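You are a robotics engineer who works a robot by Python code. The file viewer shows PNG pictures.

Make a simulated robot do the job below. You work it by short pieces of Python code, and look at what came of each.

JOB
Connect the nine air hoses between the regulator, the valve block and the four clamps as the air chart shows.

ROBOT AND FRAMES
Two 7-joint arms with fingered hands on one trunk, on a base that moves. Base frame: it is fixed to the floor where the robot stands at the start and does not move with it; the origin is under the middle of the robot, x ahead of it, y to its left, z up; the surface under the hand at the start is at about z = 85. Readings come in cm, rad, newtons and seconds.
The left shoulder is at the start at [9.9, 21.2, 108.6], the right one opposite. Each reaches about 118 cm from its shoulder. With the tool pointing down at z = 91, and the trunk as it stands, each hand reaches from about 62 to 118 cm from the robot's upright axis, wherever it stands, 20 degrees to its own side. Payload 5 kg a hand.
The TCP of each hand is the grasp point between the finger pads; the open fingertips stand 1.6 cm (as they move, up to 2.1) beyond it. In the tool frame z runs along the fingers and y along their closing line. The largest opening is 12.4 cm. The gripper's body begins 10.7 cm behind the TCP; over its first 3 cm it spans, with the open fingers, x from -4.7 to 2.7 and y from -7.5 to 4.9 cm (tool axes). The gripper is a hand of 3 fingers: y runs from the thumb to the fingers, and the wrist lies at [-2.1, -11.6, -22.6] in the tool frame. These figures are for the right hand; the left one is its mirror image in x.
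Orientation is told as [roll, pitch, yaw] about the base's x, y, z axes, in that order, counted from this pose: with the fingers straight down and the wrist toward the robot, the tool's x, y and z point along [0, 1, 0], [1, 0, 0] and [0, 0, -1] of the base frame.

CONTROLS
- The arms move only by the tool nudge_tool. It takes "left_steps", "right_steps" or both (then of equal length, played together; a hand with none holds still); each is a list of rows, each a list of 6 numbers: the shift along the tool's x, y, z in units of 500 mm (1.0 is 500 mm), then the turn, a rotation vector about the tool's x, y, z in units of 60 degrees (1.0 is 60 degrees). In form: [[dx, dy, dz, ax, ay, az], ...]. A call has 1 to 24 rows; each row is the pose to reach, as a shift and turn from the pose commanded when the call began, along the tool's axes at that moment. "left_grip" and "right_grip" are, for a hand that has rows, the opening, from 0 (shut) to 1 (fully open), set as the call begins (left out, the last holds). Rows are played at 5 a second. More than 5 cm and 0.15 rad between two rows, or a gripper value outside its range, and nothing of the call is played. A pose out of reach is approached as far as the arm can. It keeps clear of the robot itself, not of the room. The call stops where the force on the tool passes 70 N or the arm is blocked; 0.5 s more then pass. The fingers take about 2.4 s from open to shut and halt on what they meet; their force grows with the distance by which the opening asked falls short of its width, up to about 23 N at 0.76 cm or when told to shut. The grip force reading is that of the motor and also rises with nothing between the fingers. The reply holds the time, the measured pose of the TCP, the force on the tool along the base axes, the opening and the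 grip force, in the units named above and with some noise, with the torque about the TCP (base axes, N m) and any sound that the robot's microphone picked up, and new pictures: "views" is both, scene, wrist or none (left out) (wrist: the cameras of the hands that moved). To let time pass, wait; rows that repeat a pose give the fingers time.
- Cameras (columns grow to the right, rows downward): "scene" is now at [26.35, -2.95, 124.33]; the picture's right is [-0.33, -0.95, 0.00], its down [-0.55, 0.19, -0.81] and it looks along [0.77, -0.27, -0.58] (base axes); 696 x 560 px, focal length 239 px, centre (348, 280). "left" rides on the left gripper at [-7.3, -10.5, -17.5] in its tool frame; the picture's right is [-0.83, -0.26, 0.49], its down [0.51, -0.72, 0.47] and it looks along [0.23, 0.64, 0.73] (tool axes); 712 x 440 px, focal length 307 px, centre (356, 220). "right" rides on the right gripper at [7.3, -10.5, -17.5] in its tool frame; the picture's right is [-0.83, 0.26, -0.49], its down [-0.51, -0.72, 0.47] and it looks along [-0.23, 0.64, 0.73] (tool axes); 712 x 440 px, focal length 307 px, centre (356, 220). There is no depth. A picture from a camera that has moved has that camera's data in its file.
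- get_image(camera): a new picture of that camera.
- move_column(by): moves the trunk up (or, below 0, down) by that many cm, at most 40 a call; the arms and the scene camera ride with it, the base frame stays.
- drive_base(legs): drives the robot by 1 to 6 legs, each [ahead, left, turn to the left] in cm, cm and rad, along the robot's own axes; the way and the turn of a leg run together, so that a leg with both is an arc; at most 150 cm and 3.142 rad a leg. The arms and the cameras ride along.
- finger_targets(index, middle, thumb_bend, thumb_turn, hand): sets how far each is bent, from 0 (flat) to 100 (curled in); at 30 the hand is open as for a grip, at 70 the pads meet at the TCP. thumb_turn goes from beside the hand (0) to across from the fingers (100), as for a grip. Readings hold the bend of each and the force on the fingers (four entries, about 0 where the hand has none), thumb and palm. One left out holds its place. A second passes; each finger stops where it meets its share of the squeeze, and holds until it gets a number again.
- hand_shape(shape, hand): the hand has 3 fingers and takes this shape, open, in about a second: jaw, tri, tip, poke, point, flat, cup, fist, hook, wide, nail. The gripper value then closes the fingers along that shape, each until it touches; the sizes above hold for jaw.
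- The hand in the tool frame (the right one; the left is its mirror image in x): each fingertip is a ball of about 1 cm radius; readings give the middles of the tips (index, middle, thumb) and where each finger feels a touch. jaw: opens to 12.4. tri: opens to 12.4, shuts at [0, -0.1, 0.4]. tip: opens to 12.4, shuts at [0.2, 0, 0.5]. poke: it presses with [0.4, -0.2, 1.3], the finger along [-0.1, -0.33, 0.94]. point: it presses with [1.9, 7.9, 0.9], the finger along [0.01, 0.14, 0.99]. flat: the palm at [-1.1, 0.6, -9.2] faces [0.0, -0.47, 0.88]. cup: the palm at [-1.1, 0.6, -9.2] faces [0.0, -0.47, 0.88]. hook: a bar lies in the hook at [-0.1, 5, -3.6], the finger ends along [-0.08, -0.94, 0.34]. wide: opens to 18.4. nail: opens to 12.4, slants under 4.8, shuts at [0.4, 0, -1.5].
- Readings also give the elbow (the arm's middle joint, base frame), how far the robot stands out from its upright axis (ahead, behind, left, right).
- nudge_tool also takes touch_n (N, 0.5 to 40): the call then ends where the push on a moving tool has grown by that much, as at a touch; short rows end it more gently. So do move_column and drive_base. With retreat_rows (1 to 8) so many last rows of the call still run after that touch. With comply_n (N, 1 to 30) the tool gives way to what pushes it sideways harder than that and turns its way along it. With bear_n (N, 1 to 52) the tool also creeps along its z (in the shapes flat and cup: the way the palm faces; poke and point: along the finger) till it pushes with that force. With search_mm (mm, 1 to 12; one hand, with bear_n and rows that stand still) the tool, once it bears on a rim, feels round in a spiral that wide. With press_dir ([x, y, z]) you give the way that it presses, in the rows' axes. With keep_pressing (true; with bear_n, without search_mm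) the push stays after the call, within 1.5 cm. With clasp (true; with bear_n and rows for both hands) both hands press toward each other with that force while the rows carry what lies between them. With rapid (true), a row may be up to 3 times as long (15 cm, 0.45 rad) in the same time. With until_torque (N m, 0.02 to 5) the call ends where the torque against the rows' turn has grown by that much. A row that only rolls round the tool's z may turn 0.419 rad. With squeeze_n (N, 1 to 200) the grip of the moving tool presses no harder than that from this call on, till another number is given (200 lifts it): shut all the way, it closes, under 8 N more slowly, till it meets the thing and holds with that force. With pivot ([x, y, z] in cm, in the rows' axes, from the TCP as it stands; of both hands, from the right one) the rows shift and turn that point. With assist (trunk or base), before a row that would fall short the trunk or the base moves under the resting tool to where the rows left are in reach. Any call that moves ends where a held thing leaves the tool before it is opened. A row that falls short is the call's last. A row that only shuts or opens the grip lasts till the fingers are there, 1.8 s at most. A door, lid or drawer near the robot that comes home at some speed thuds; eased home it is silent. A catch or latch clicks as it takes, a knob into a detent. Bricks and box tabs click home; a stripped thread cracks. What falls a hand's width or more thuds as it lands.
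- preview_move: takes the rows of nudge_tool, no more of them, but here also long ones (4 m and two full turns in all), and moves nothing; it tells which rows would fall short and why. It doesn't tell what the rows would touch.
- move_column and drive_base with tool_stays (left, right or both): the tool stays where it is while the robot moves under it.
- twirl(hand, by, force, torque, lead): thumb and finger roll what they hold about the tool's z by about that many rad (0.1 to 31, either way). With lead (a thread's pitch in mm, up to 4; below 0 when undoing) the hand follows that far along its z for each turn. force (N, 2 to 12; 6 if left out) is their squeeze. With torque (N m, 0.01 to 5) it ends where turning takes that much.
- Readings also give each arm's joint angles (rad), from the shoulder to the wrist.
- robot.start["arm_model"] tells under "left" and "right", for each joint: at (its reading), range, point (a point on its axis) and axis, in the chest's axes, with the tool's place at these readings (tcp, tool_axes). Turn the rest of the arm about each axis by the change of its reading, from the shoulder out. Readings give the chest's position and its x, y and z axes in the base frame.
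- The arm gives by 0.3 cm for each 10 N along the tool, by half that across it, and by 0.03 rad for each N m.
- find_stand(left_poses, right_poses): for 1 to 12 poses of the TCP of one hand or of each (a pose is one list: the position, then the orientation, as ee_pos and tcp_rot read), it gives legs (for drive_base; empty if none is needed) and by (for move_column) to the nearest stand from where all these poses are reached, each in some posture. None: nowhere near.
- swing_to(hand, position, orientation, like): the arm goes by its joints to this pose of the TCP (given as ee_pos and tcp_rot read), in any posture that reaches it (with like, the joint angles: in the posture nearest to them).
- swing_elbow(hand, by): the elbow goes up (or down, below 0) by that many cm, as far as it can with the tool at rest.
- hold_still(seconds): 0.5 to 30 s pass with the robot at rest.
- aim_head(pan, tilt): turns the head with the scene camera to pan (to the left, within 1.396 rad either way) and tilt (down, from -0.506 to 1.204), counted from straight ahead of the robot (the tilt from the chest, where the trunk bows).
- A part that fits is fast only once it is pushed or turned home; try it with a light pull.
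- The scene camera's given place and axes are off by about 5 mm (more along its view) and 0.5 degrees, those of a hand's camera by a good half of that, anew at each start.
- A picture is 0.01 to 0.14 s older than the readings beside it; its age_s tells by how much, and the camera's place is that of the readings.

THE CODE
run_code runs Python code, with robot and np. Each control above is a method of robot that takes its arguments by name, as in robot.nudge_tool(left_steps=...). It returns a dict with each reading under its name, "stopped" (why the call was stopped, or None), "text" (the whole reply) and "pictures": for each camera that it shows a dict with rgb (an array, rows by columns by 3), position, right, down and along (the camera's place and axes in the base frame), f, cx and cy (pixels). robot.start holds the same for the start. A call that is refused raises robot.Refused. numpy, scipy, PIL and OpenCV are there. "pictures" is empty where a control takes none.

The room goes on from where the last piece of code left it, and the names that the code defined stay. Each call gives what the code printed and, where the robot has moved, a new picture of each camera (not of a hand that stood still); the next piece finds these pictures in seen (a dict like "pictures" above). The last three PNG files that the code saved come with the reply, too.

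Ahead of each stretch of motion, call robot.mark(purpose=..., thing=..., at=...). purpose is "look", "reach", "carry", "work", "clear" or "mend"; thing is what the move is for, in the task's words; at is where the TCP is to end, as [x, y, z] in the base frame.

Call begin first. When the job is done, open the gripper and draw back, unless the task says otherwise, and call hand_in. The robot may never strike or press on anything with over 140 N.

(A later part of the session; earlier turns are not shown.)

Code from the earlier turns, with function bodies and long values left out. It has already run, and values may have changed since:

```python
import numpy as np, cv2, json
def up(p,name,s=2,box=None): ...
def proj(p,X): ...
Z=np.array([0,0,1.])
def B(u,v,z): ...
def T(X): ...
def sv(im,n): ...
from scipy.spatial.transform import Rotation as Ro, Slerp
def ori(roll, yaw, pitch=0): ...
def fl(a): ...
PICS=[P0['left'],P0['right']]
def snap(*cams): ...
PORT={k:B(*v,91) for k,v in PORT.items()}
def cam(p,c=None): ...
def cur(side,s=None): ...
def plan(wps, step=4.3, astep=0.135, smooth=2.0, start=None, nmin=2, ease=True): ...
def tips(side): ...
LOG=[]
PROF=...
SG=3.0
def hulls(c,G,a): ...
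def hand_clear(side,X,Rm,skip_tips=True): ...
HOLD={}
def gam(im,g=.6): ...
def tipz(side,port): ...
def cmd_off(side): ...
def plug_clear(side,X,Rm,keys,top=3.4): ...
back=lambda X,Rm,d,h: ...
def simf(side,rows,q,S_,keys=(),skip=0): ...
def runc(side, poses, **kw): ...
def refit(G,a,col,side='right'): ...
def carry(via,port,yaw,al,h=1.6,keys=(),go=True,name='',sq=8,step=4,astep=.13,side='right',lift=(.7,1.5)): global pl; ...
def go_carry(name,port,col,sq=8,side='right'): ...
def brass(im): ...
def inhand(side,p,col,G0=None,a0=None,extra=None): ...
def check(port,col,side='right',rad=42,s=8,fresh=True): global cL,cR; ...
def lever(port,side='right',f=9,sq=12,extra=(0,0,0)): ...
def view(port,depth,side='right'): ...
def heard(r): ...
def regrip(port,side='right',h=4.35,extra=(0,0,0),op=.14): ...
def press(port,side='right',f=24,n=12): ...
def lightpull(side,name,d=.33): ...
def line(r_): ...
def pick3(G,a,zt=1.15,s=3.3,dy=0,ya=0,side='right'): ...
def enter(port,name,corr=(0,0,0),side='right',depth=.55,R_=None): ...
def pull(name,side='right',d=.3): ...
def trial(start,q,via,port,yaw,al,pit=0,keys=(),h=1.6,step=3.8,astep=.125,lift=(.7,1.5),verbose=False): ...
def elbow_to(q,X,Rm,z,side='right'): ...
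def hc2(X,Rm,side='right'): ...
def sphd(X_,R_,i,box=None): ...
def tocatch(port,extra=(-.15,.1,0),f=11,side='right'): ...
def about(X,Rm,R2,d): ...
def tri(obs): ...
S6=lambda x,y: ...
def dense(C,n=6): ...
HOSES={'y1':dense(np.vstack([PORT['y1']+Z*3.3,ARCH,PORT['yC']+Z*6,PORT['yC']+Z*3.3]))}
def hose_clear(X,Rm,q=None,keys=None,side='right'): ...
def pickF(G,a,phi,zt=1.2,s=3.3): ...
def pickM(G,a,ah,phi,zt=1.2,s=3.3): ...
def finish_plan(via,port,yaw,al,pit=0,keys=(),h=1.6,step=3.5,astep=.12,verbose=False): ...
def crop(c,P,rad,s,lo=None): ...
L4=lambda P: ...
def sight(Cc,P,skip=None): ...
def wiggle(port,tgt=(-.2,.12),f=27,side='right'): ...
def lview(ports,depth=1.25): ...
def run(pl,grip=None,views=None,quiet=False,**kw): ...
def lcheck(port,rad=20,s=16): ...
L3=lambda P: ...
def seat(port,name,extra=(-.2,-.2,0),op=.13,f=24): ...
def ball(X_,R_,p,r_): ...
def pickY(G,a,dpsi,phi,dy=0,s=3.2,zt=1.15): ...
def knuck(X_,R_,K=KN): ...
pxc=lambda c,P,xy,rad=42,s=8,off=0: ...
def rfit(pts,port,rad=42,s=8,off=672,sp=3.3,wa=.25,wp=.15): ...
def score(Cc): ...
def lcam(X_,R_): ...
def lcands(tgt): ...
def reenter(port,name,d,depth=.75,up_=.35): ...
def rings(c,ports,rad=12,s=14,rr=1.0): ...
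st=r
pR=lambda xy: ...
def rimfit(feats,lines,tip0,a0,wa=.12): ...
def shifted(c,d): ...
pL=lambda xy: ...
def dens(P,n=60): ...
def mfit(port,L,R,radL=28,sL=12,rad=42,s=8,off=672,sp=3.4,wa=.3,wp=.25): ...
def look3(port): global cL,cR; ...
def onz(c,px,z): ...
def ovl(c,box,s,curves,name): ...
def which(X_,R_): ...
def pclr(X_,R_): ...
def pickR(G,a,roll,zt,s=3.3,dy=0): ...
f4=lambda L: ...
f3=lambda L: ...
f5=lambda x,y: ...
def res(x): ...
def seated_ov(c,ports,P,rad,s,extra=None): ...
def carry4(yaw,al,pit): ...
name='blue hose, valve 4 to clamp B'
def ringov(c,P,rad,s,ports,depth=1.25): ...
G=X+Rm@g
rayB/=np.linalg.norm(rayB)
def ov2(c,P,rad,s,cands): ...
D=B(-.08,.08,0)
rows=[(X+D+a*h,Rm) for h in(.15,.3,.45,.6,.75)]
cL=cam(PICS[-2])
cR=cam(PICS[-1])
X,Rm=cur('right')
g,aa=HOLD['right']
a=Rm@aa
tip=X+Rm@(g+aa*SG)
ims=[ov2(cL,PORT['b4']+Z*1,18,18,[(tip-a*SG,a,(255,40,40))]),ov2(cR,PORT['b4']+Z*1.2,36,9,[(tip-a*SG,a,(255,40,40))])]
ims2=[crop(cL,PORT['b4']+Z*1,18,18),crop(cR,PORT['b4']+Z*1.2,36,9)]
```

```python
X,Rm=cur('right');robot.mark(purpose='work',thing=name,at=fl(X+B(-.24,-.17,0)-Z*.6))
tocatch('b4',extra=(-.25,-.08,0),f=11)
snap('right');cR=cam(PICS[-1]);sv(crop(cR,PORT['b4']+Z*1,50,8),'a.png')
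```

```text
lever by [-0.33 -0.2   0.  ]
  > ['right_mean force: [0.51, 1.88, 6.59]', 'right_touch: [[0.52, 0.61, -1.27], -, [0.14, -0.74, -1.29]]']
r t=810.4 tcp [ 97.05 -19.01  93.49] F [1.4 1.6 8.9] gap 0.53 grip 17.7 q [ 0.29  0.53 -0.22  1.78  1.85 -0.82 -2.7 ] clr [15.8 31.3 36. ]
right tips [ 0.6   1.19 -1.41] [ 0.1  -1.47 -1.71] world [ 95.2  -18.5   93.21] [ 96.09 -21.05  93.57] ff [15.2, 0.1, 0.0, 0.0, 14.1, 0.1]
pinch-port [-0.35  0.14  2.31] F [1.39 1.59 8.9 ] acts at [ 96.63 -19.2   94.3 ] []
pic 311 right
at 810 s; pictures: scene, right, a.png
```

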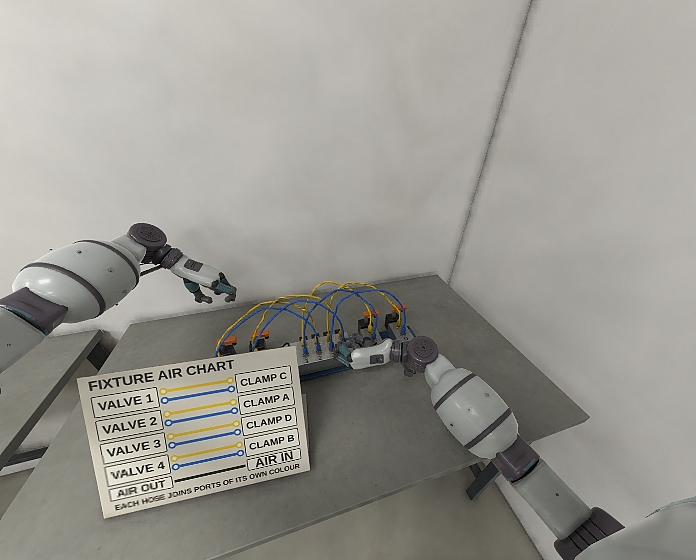

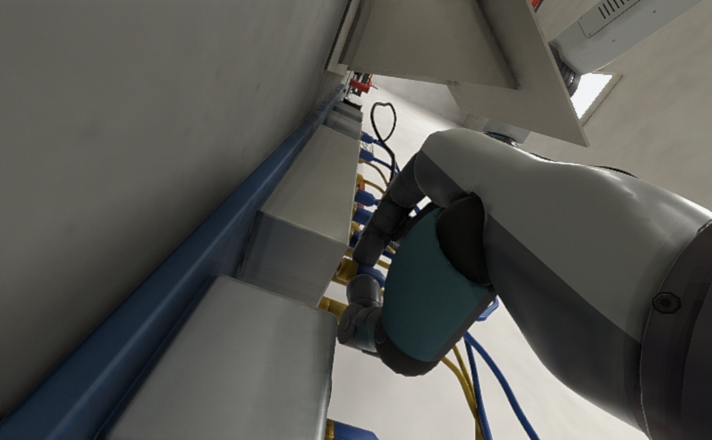

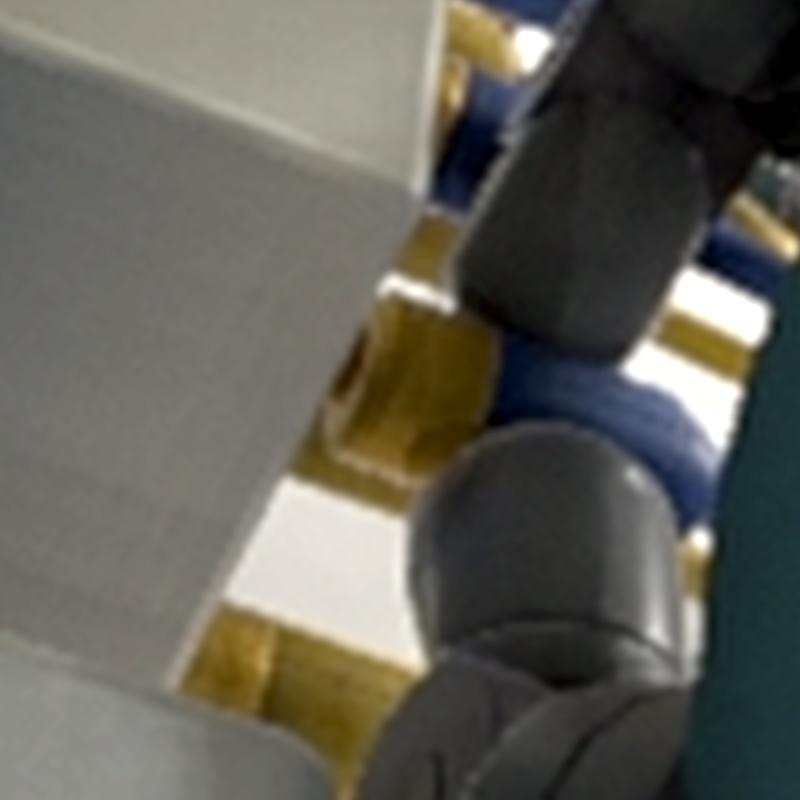

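```python
X,Rm=cur('right');robot.mark(purpose='work',thing=name,at=fl(X+Z*1.3))
ok=seat('b4',name,extra=(-.15,-.18,0),f=24);print('seated',ok)
snap('right');cR=cam(PICS[-1]);sv(crop(cR,PORT['b4']+Z*1,60,6),'a.png')
```

```text
r t=812.0 tcp [ 97.4  -19.16  95.6 ] F [0.2 0.5 0.5] gap 1.71 grip 0.0 q [ 0.3   0.55 -0.22  1.81  1.83 -0.81 -2.64] clr [15.3 31.6 35.2]
  > ['right_mean force: [-2.99, 2.14, 23.13]', 'right_touch: [[0.89, 0.43, -1.23], -, [0.59, -0.61, -0.88]]', 'heard: snap']
r t=815.8 tcp [ 97.12 -18.99  94.7 ] F [-2.9  1.5 23.5] gap 0.01 grip 20.5 q [ 0.29  0.53 -0.21  1.79  1.84 -0.82 -2.67] clr [15.4 31.4 35.9]
right tips [ 0.72  0.99 -1.39] [ 0.09 -1.21 -1.67] world [ 95.34 -18.65  94.28] [ 96.09 -20.78  94.78] ff [25.8, 0.0, 0.0, 0.0, 15.3, 0.0]
pinch-port [-0.14  0.23  3.08]
True F [-2.89  1.51 23.5 ] acts at [ 95.89 -19.12  94.3 ]
  > ['right_touch: [[0.91, 0.05, -1.08], -, [0.89, -0.69, -1.3]]']
r t=817.7 tcp [ 97.12 -19.02  95.17] F [-1.1  2.6 -1.5] gap 0.01 grip 20.1 q [ 0.29  0.54 -0.21  1.81  1.83 -0.81 -2.65] clr [15.2 31.4 35.6]
pull [] None
seated True
pic 312 right
at 818 s; pictures: scene, right, a.png
```

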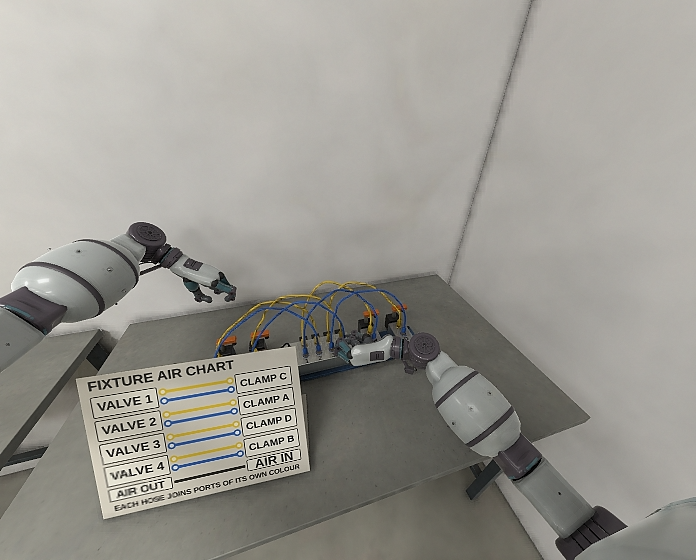

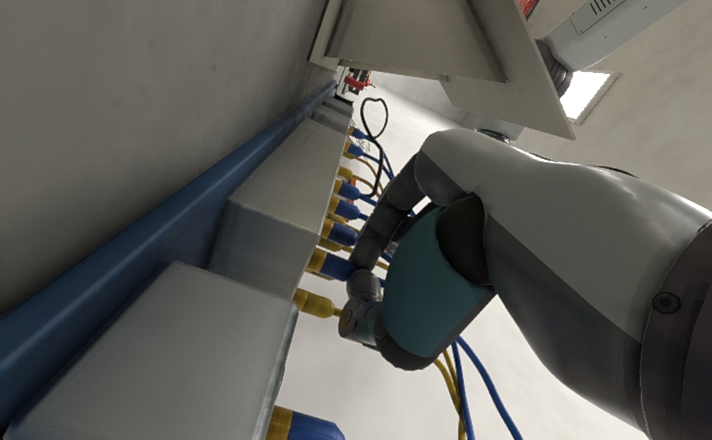

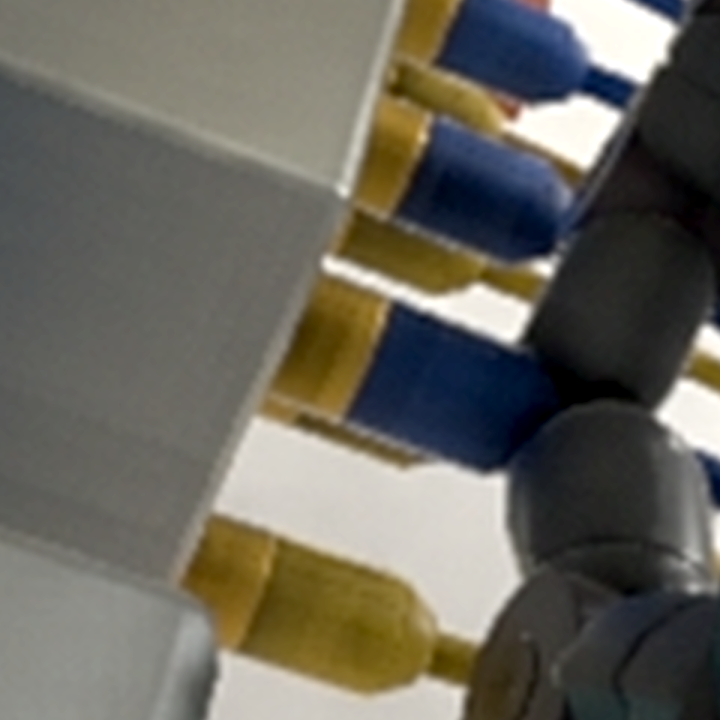

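```python
snap('left','scene');up({'rgb':gam(PICS[-2]['rgb'])},'a.png',2,(0,0,712,440));up({'rgb':gam(PICS[-1]['rgb'])},'b.png',4,(160,220,460,400))
XL,RL=cur('left');print(T(XL),'tool axes in table',T(RL[:,0]),T(RL[:,1]),T(RL[:,2]))
print({k:(T(v.min(0)) if 0 else np.array([T(x) for x in v]).min(0).round(),np.array([T(x) for x in v]).max(0).round()) for k,v in HOSES.items()})
print({k:robot.start[k] for k in robot.start if 'ee_pos' in k or 'tcp_rot' in k or 'joint angles' in k})
```

```text
pic 313 left
[113.17  17.12 104.32] tool axes in table [ 0.95 -0.28  0.17] [-0.29 -0.95  0.1 ] [ 0.14 -0.14 -0.98]
{'y1': (array([100., -30.,  94.]), array([107.,  -7., 111.])), 'y2': (array([100., -11.,  94.]), array([106.,  18., 109.])), 'k': (array([90., -3., 91.]), array([98., 22., 96.])), 'y3': (array([100., -41.,  94.]), array([105., -15., 110.])), 'y4': (array([100., -20.,  94.]), array([106.,   8., 109.])), 'b1': (array([ 96., -30.,  94.]), array([105.,  -7., 111.])), 'b2': (array([ 95., -11.,  95.]), array([103.,  18., 102.])), 'b3': (array([ 96., -41.,  94.]), array([101., -15., 110.])), 'b4': (array([ 93., -37.,  92.]), array([ 97.,   8., 100.]))}
{'left_ee_pos': [83.35, 7.92, 118.49], 'left_tcp_rot': [0.0, 0.001, 0.001], 'left_joint angles': [2.135, 0.347, -0.7, 1.555, 0.812, -2.011, 0.724], 'right_ee_pos': [66.33, -44.12, 116.44], 'right_tcp_rot': [0.001, 0.0, 0.001], 'right_joint angles': [0.552, 2.018, 0.436, 1.894, -1.342, 1.157, -2.616]}
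at 818 s; pictures: a.png, b.png
```

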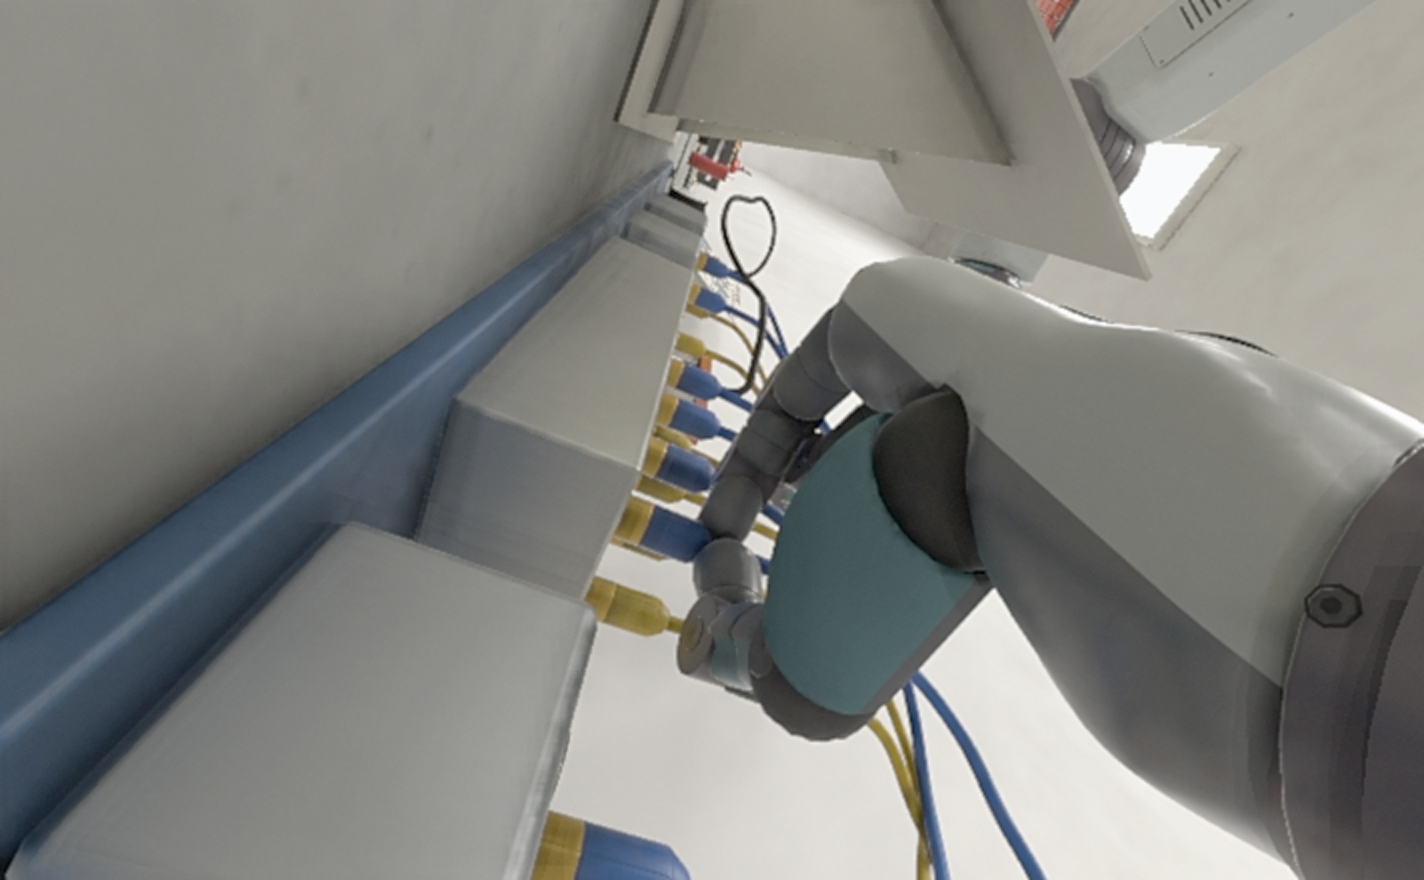

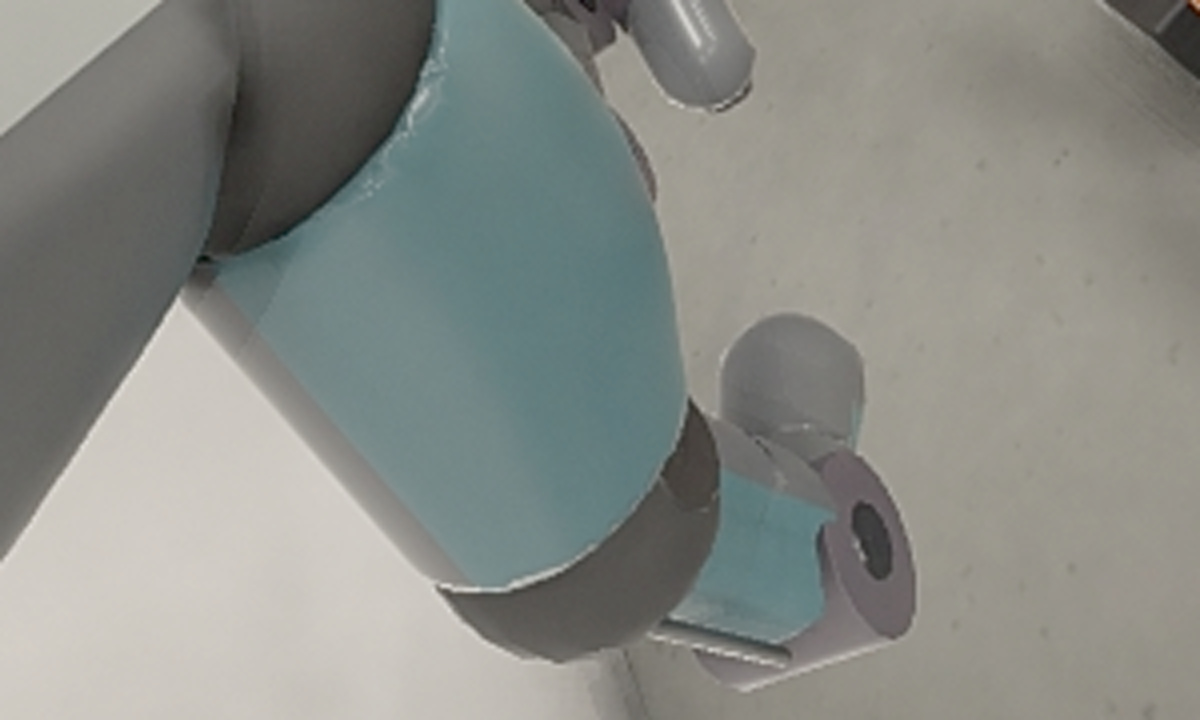

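```python
up({'rgb':gam(PICS[313]['rgb'])},'a.png',2,(0,0,712,440))
def shiftH(k,du): return np.array([x+B(du,0,0) for x in HOSES[k]])
HOSES['b2']=shiftH('y2',-4.5);HOSES['b4']=shiftH('y4',-4.5)
X,Rm=cur('right');XL,RL=cur('left')
off=cmd_off('right');print('off',off)
R2=ori(-68,116,-4);R3=ori(-50,112,0)
r1=[(X,Rm),(X,Rm),back(X,Rm,1.5,.4),back(X,Rm,4.5,2.0)]
pr=plan({'right':[(B(86,-25,101.5),R2),(B(74,-34,108),R3)]},start={'right':r1[-1]},step=4.3,ease=False,smooth=1.5)['right']
rowsR=r1+pr
RL2=Ro.from_rotvec(Z*np.radians(10)).as_matrix()@RL
pl=plan({'left':[(B(111.5,27,114),RL),(B(102,45,120),RL2),(B(90,55,121),RL2)]},step=4.4)['left']
print(len(rowsR),len(pl))
for side,rows in(('right',rowsR),('left',pl)):
    q=np.array(st[side+'_joint angles'])
    for x in rows:
        s3=simf(side,[x],q,st,());q=s3['q'];print(side[0],T(x[0]).round(1),q,s3['mg'],s3['cl'],s3['hb'],s3['bad'],hose_clear(*x,q,side=side),s3['elb'])
```

```text
off [-0.01 -0.05  0.02]
12 14
r [ 97.1 -19.   95.2] [ 0.29  0.53 -0.21  1.81  1.82 -0.82 -2.65] 0.35 [15.2 31.4 35.7] 3.1 0 (0.2, 0) [ 39. -50.  95.]
r [ 97.1 -19.   95.2] [ 0.29  0.53 -0.2   1.81  1.82 -0.82 -2.65] 0.35 [15.2 31.4 35.9] 3.1 0 (0.2, 0) [ 39. -50.  95.]
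r [ 95.8 -19.6  95.8] [ 0.26  0.55 -0.18  1.85  1.82 -0.82 -2.63] 0.37 [14.9 32.  35.2] 3.7 0 (0.8, 0) [ 38. -51.  95.]
r [ 93.1 -20.9  97.9] [ 0.2   0.59 -0.14  1.94  1.83 -0.81 -2.59] 0.41 [14.5 33.4 33.4] 5.7 0 (4.0, 0) [ 36. -52.  96.]
r [ 92.1 -21.4  98.4] [ 0.19  0.62 -0.13  1.96  1.82 -0.82 -2.54] 0.46 [14.7 34.1 32. ] 6.4 0 (5.0, 9) [ 35. -54.  97.]
r [ 89.4 -23.   99.8] [ 0.16  0.71 -0.11  2.04  1.81 -0.83 -2.41] 0.47 [15.5 36.3 28.4] 9.0 0 (7.3, 9) [ 34. -57.  99.]
r [ 86.3 -24.9 101.4] [ 0.11  0.82 -0.07  2.12  1.81 -0.85 -2.27] 0.4 [16.6 38.8 24.8] 9.0 0 (10.6, 9) [ 33. -61. 103.]
r [ 83.3 -27.  103. ] [ 0.04  0.91  0.    2.19  1.82 -0.85 -2.16] 0.32 [18.4 41.4 21.6] 9.0 0 (14.0, 8) [ 31. -64. 106.]
r [ 80.4 -29.2 104.5] [-0.06  1.    0.11  2.26  1.83 -0.86 -2.07] 0.26 [20.9 44.1 19.1] 9.0 0 (17.4, 8) [ 29. -67. 110.]
r [ 77.5 -31.4 106.1] [-0.18  1.06  0.26  2.31  1.84 -0.89 -1.99] 0.2 [23.6 46.7 17.3] 9.0 0 (20.6, 9) [ 27. -68. 114.]
r [ 74.9 -33.3 107.5] [-0.29  1.07  0.41  2.36  1.85 -0.95 -1.92] 0.16 [26.1 49.  16.7] 9.0 0 (23.3, 9) [ 25. -69. 116.]
r [ 74. -34. 108.] [-0.33  1.07  0.47  2.37  1.86 -0.98 -1.89] 0.14 [27.  49.8 16.7] 9.0 0 (24.3, 9) [ 24. -69. 116.]
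l [113.   17.9 105.1] [ 1.49  0.62 -1.19  0.96  2.01 -1.46 -1.65] 0.54 [22.1  8.8 99. ] 9.0 0 (6.4, 2) [ 72.  41. 126.]
l [112.7  20.  107.2] [ 1.51  0.65 -1.18  0.97  2.02 -1.5  -1.65] 0.51 [22.4 10.4 99. ] 9.0 0 (8.8, 2) [ 72.  42. 127.]
l [112.2  23.1 110.1] [ 1.54  0.69 -1.17  0.98  2.03 -1.55 -1.65] 0.46 [23.2 12.7 99. ] 9.0 0 (12.5, 2) [ 71.  44. 128.]
l [111.5  26.2 112.9] [ 1.56  0.73 -1.16  0.98  2.04 -1.59 -1.66] 0.42 [24.2 15.  99. ] 9.0 0 (16.3, 2) [ 70.  45. 129.]
l [110.1  29.5 114.8] [ 1.57  0.78 -1.15  1.    2.06 -1.61 -1.64] 0.39 [23.5 16.7 99. ] 9.0 0 (19.6, 2) [ 68.  47. 130.]
l [108.3  33.1 116. ] [ 1.57  0.85 -1.14  1.05  2.07 -1.62 -1.62] 0.39 [22.1 18.3 99. ] 9.0 0 (22.5, 2) [ 66.  50. 131.]
l [106.4  36.7 117.2] [ 1.57  0.92 -1.13  1.09  2.08 -1.63 -1.61] 0.38 [20.7 20.2 99. ] 9.0 0 (25.4, 2) [ 64.  52. 131.]
l [104.5  40.3 118.4] [ 1.57  0.99 -1.12  1.11  2.1  -1.64 -1.6 ] 0.36 [19.4 22.3 99. ] 9.0 0 (28.6, 2) [ 61.  54. 132.]
l [102.4  43.8 119.5] [ 1.57  1.05 -1.11  1.13  2.11 -1.66 -1.6 ] 0.35 [18.4 24.6 99. ] 9.0 0 (31.9, 2) [ 59.  56. 132.]
l [ 99.6  46.9 120.2] [ 1.56  1.12 -1.1   1.17  2.13 -1.67 -1.61] 0.34 [17.4 26.7 99. ] 9.0 0 (34.5, 2) [ 56.  58. 133.]
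l [ 96.4  49.7 120.5] [ 1.55  1.19 -1.09  1.21  2.16 -1.69 -1.63] 0.32 [16.6 29.  99. ] 9.0 0 (36.8, 2) [ 53.  59. 133.]
l [ 93.2  52.4 120.7] [ 1.53  1.26 -1.09  1.25  2.19 -1.7  -1.66] 0.31 [16.5 31.3 99. ] 9.0 0 (39.3, 2) [ 50.  61. 133.]
l [ 90.8  54.3 120.9] [ 1.52  1.31 -1.09  1.27  2.21 -1.72 -1.68] 0.29 [17.1 33.1 99. ] 9.0 0 (41.2, 2) [ 48.  62. 134.]
l [ 90.  55. 121.] [ 1.52  1.33 -1.09  1.27  2.22 -1.72 -1.69] 0.29 [17.5 33.7 99. ] 9.0 0 (41.9, 2) [ 47.  62. 134.]
at 818 s; pictures: scene, a.png
```

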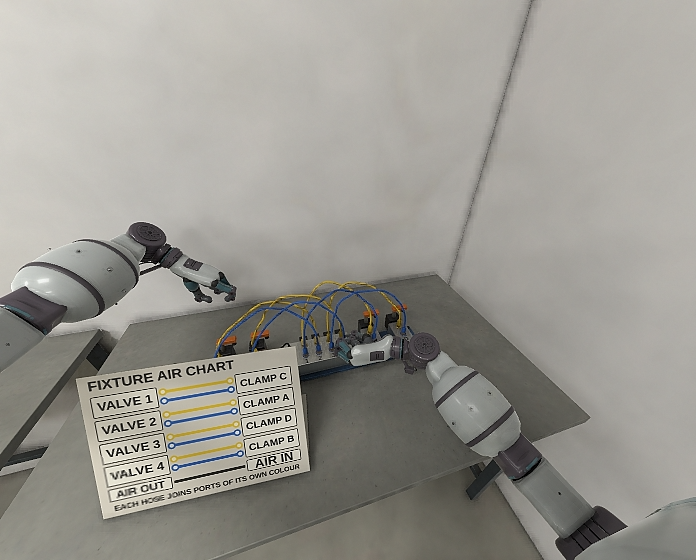

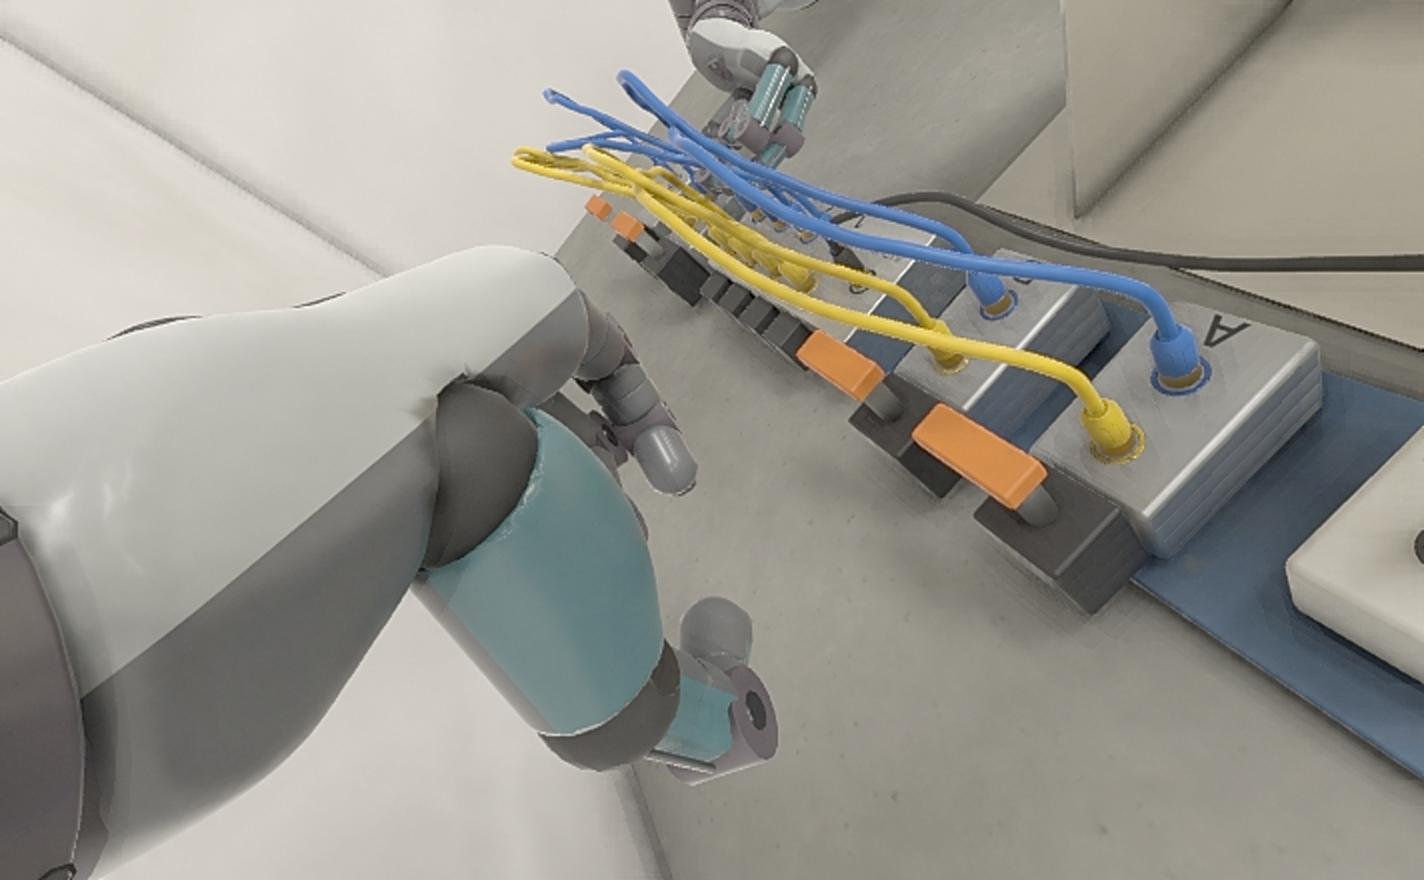

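```python
R2=ori(-72,108,-4);R3=ori(-60,92,0)
pr=plan({'right':[(B(86,-24.5,101),R2),(B(76,-31,106),R3)]},start={'right':r1[-1]},step=4.3,ease=False,smooth=1.5)['right']
rowsR=r1+pr
pl=plan({'left':[(B(111.5,27,114),RL),(B(103,44,120),RL2),(B(95,51,121),RL2)]},step=4.4)['left']
print(len(rowsR),len(pl),simf('right',rowsR,np.array(st['right_joint angles']),st,skip=3),simf('left',pl,np.array(st['left_joint angles']),st))
n=max(len(rowsR),len(pl));rowsR+=[rowsR[-1]]*(n-len(rowsR));pl+=[pl[-1]]*(n-len(pl))
robot.mark(purpose='clear',thing='air hoses',at=fl(rowsR[-1][0]))
r=run({'right':rowsR[:6],'left':pl[:6]},grip={'right':.14},views='both')
up({'rgb':gam(r['pictures']['left']['rgb'])},'a.png',2,(0,0,712,440));up({'rgb':gam(r['pictures']['right']['rgb'])},'b.png',2,(0,0,712,440))
```

```text
11 13 {'q': array([-0.33,  0.88,  0.3 ,  2.51,  1.22, -0.71, -1.5 ]), 'mg': np.float64(0.0), 'cl': array([14.5, 33.4, 21.6]), 'dq': np.float64(0.24), 'bad': 1, 'hb': 5.7, 'pc': 9, 'n': 11, 'elb': array([ 20., -64., 109.])} {'q': array([ 1.55,  1.22, -1.09,  1.22,  2.17, -1.7 , -1.64]), 'mg': np.float64(0.31), 'cl': array([16.8,  8.7, 99. ]), 'dq': np.float64(0.07), 'bad': 0, 'hb': 9.0, 'pc': 9, 'n': 13, 'elb': array([ 52.,  60., 133.])}
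r t=820.1 tcp [ 88.99 -22.82  99.88] F [0.5 1.1 0.3] gap 1.8 grip 0.1 q [ 0.1   0.71 -0.11  2.08  1.76 -0.72 -2.4 ] clr [14.9 35.6 28.5]
l t=820.1 tcp [108.57  32.57 115.83] F [0.2 0.4 0.7] gap 4.43 grip 0.1 q [ 1.57  0.84 -1.13  1.04  2.06 -1.62 -1.63] clr [ 22.5  18.  108.7]
pic 314 left
pic 315 right
at 820 s; pictures: scene, right, left, a.png, b.png
```

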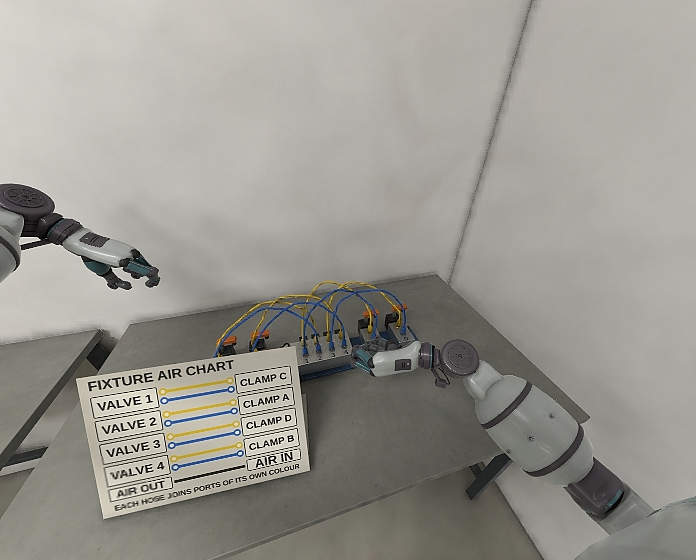

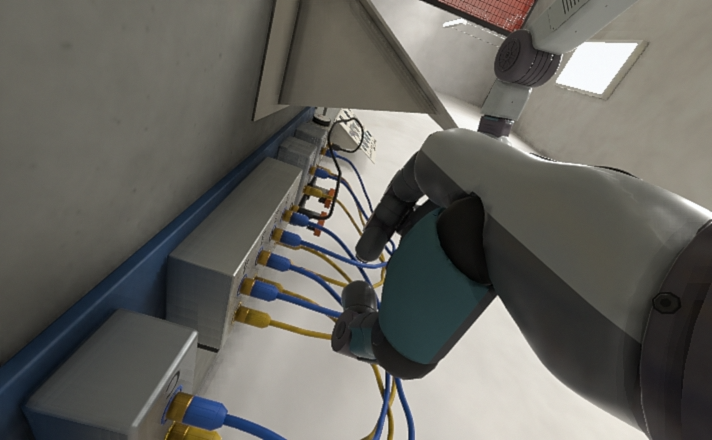

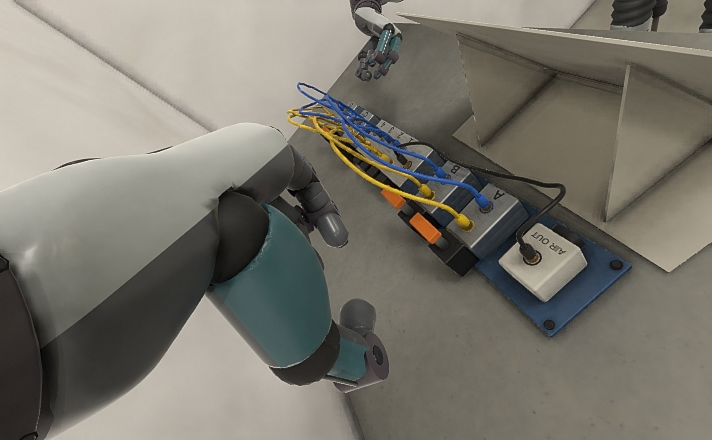

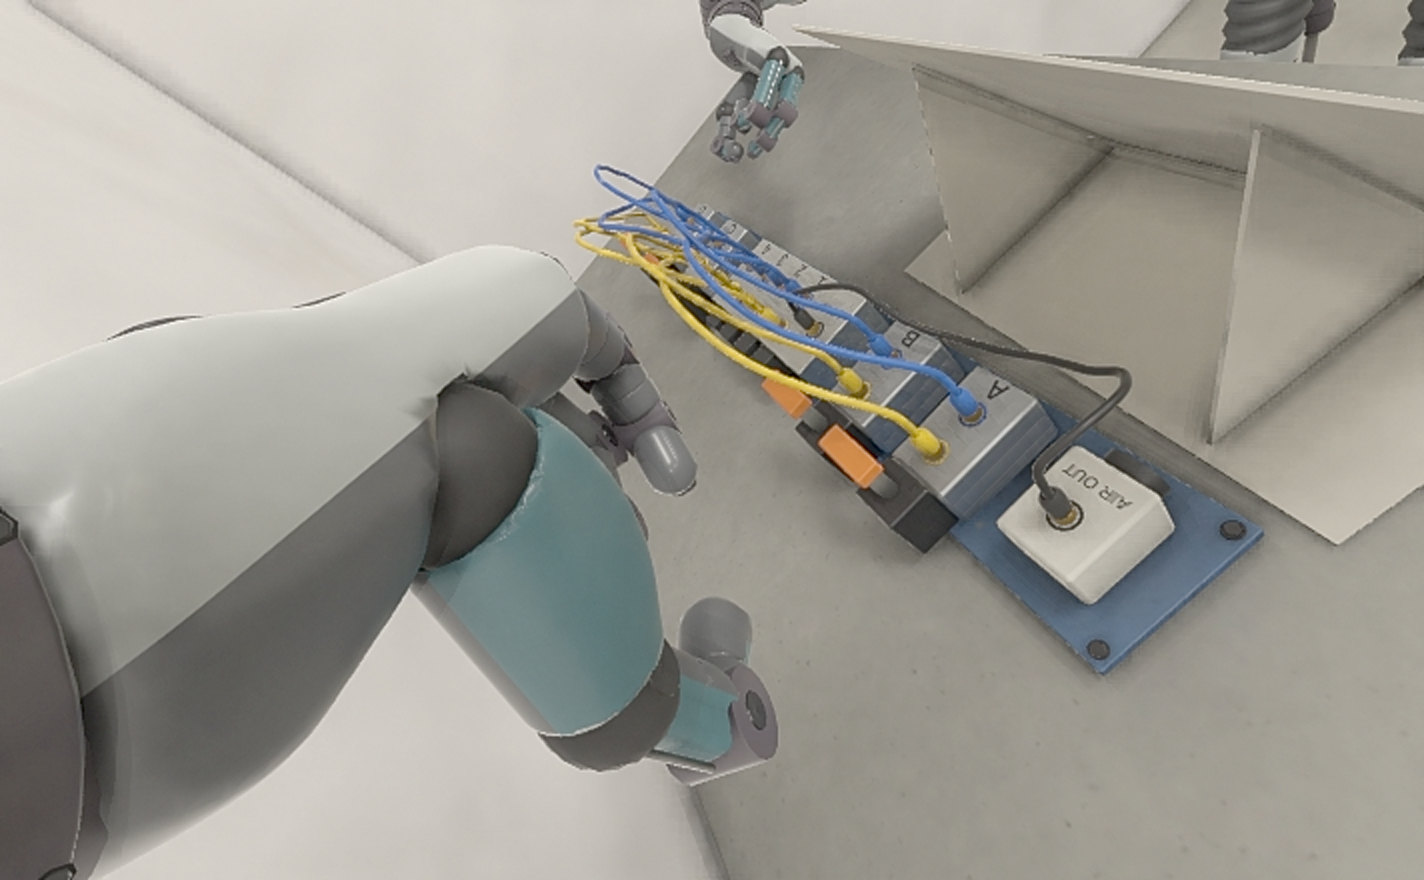

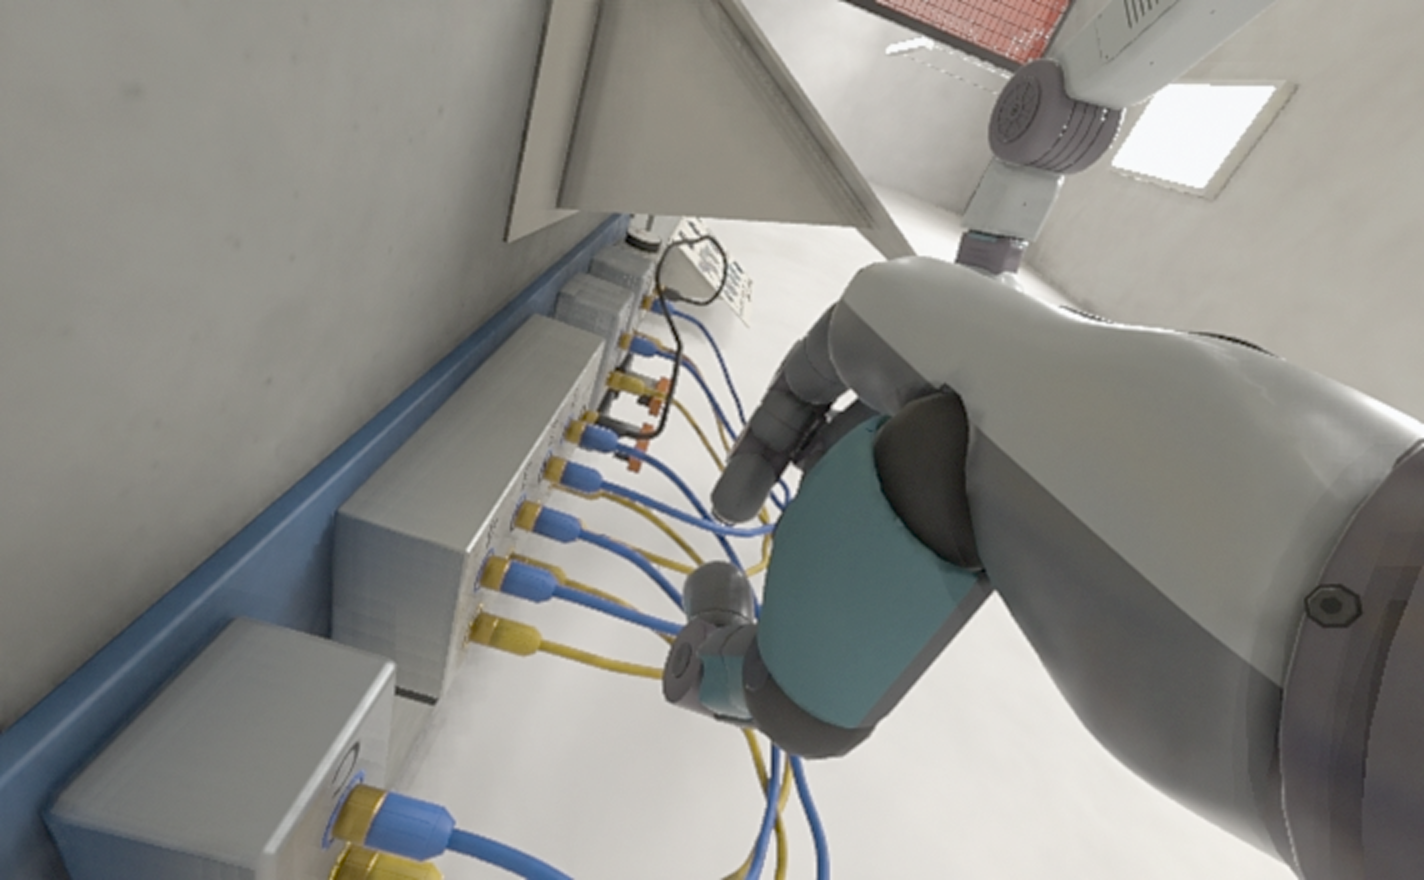

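```python
snap('left','right');cL=cam(PICS[-2]);cR=cam(PICS[-1])
sv(np.vstack([np.hstack([seated_ov(cL,[k],PORT[k]+Z*1.2,17,10) for k in('OUT','IN','yA','bA')]),np.hstack([seated_ov(cL,[k],PORT[k]+Z*1.2,17,10) for k in('yB','bB','y1','b1')])]),'a.png')
sv(np.vstack([np.hstack([seated_ov(cR,[k],PORT[k]+Z*1.4,34,5) for k in('b1','b2','b3','b4')]),np.hstack([seated_ov(cR,[k],PORT[k]+Z*1.4,34,5) for k in('y4','bC','IN','yB')])]),'b.png')
```

```text
pic 316 left
pic 317 right
at 820 s; pictures: a.png, b.png
```

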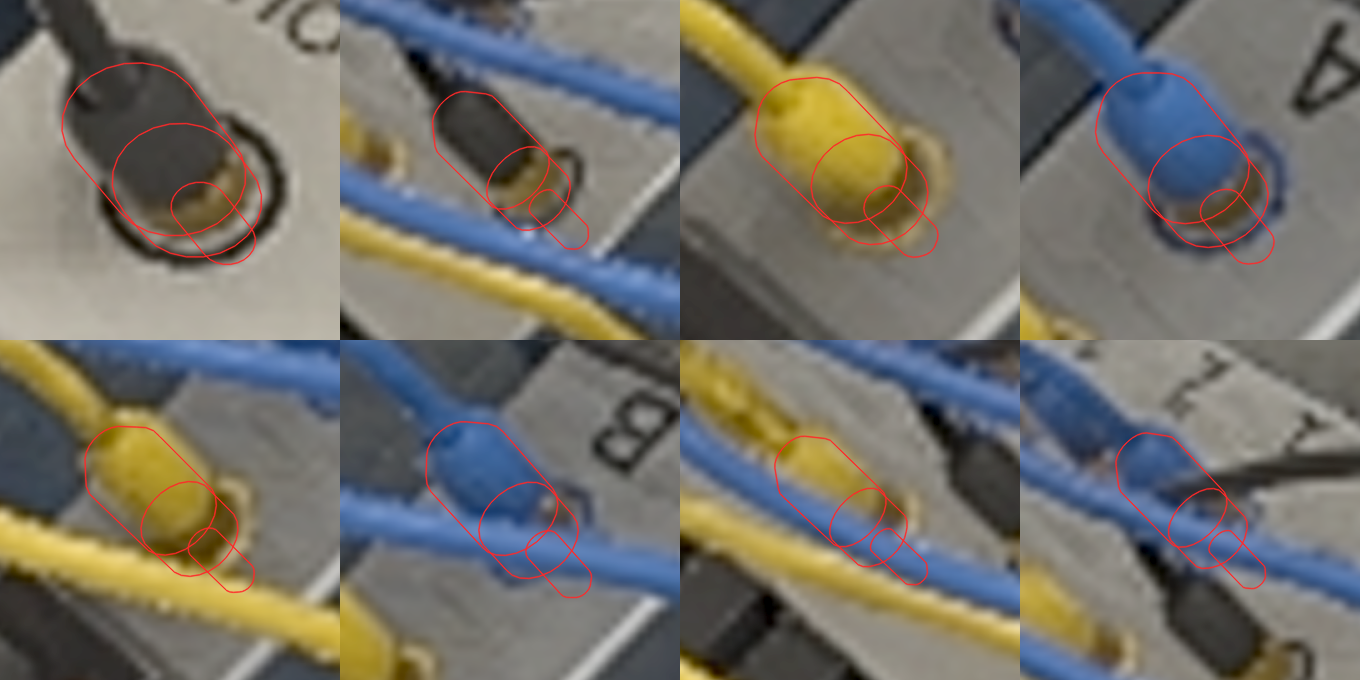

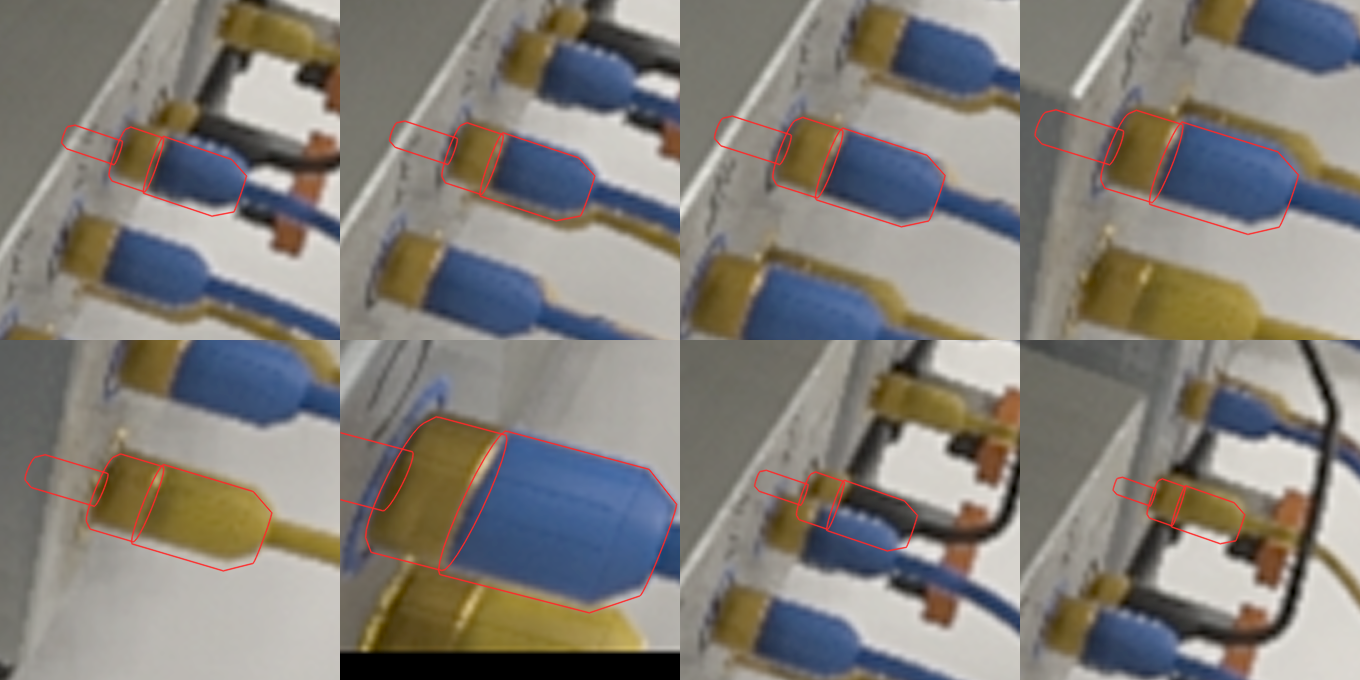

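```python
best=None
for P_,R3 in [(B(78,-32,107),ori(-62,96,0)),(B(79,-33,107),ori(-62,94,0)),(B(80,-33,106),ori(-62,92,0))]:
    p_=plan({'right':[(P_,R3)],'left':[(B(97,49,121),RL2)]},step=4.0)
    sR=simf('right',p_['right'],np.array(st['right_joint angles']),st);sL=simf('left',p_['left'],np.array(st['left_joint angles']),st);print(T(P_),sR,sL)
    if best is None and sR['mg']>=.08 and not sR['bad']: best=p_
if best is not None:
    robot.mark(purpose='clear',thing='air hoses',at=fl(best['right'][-1][0]))
    r=run(best,grip={'right':1,'left':1},views='both')
    up({'rgb':gam(r['pictures']['right']['rgb'])},'b.png',2,(0,0,712,440));up({'rgb':gam(r['pictures']['scene']['rgb'])},'a.png',6,(200,260,430,400))
```

```text
[ 78. -32. 107.] {'q': array([-0.32,  0.96,  0.31,  2.46,  1.4 , -0.66, -1.66]), 'mg': np.float64(0.06), 'cl': array([15. , 35.8, 19.5]), 'dq': np.float64(0.14), 'bad': 0, 'hb': 9.0, 'pc': 9, 'n': 8, 'elb': array([ 22., -66., 111.])} {'q': array([ 1.56,  1.18, -1.09,  1.2 ,  2.16, -1.69, -1.62]), 'mg': np.float64(0.32), 'cl': array([16.7, 18.3, 99. ]), 'dq': np.float64(0.06), 'bad': 0, 'hb': 9.0, 'pc': 9, 'n': 8, 'elb': array([ 54.,  59., 133.])}
[ 79. -33. 107.] {'q': array([-0.3 ,  0.96,  0.31,  2.44,  1.37, -0.66, -1.62]), 'mg': np.float64(0.07), 'cl': array([15. , 35.8, 19.7]), 'dq': np.float64(0.14), 'bad': 0, 'hb': 9.0, 'pc': 9, 'n': 8, 'elb': array([ 22., -66., 111.])} {'q': array([ 1.56,  1.18, -1.09,  1.2 ,  2.16, -1.69, -1.62]), 'mg': np.float64(0.32), 'cl': array([16.7, 18.3, 99. ]), 'dq': np.float64(0.06), 'bad': 0, 'hb': 9.0, 'pc': 9, 'n': 8, 'elb': array([ 54.,  59., 133.])}
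[ 80. -33. 106.] {'q': array([-0.26,  0.93,  0.26,  2.43,  1.28, -0.66, -1.57]), 'mg': np.float64(0.08), 'cl': array([15. , 35.8, 20.5]), 'dq': np.float64(0.15), 'bad': 0, 'hb': 9.0, 'pc': 9, 'n': 8, 'elb': array([ 23., -65., 110.])} {'q': array([ 1.56,  1.18, -1.09,  1.2 ,  2.16, -1.69, -1.62]), 'mg': np.float64(0.32), 'cl': array([16.7, 18.3, 99. ]), 'dq': np.float64(0.06), 'bad': 0, 'hb': 9.0, 'pc': 9, 'n': 8, 'elb': array([ 54.,  59., 133.])}
r t=822.9 tcp [ 79.99 -33.03 105.7 ] F [-0.4 -0.5  0.4] gap 11.55 grip 0.0 q [-0.26  0.93  0.26  2.43  1.27 -0.66 -1.56] clr [22.3 44.6 20.6]
l t=822.9 tcp [ 97.12  48.78 121.05] F [-0.4  0.5  0.2] gap 11.17 grip 0.1 q [ 1.54  1.17 -1.07  1.21  2.14 -1.69 -1.61] clr [ 17.1  28.7 110.7]
pic 318 left
pic 319 right
at 823 s; pictures: scene, right, left, b.png, a.png
```

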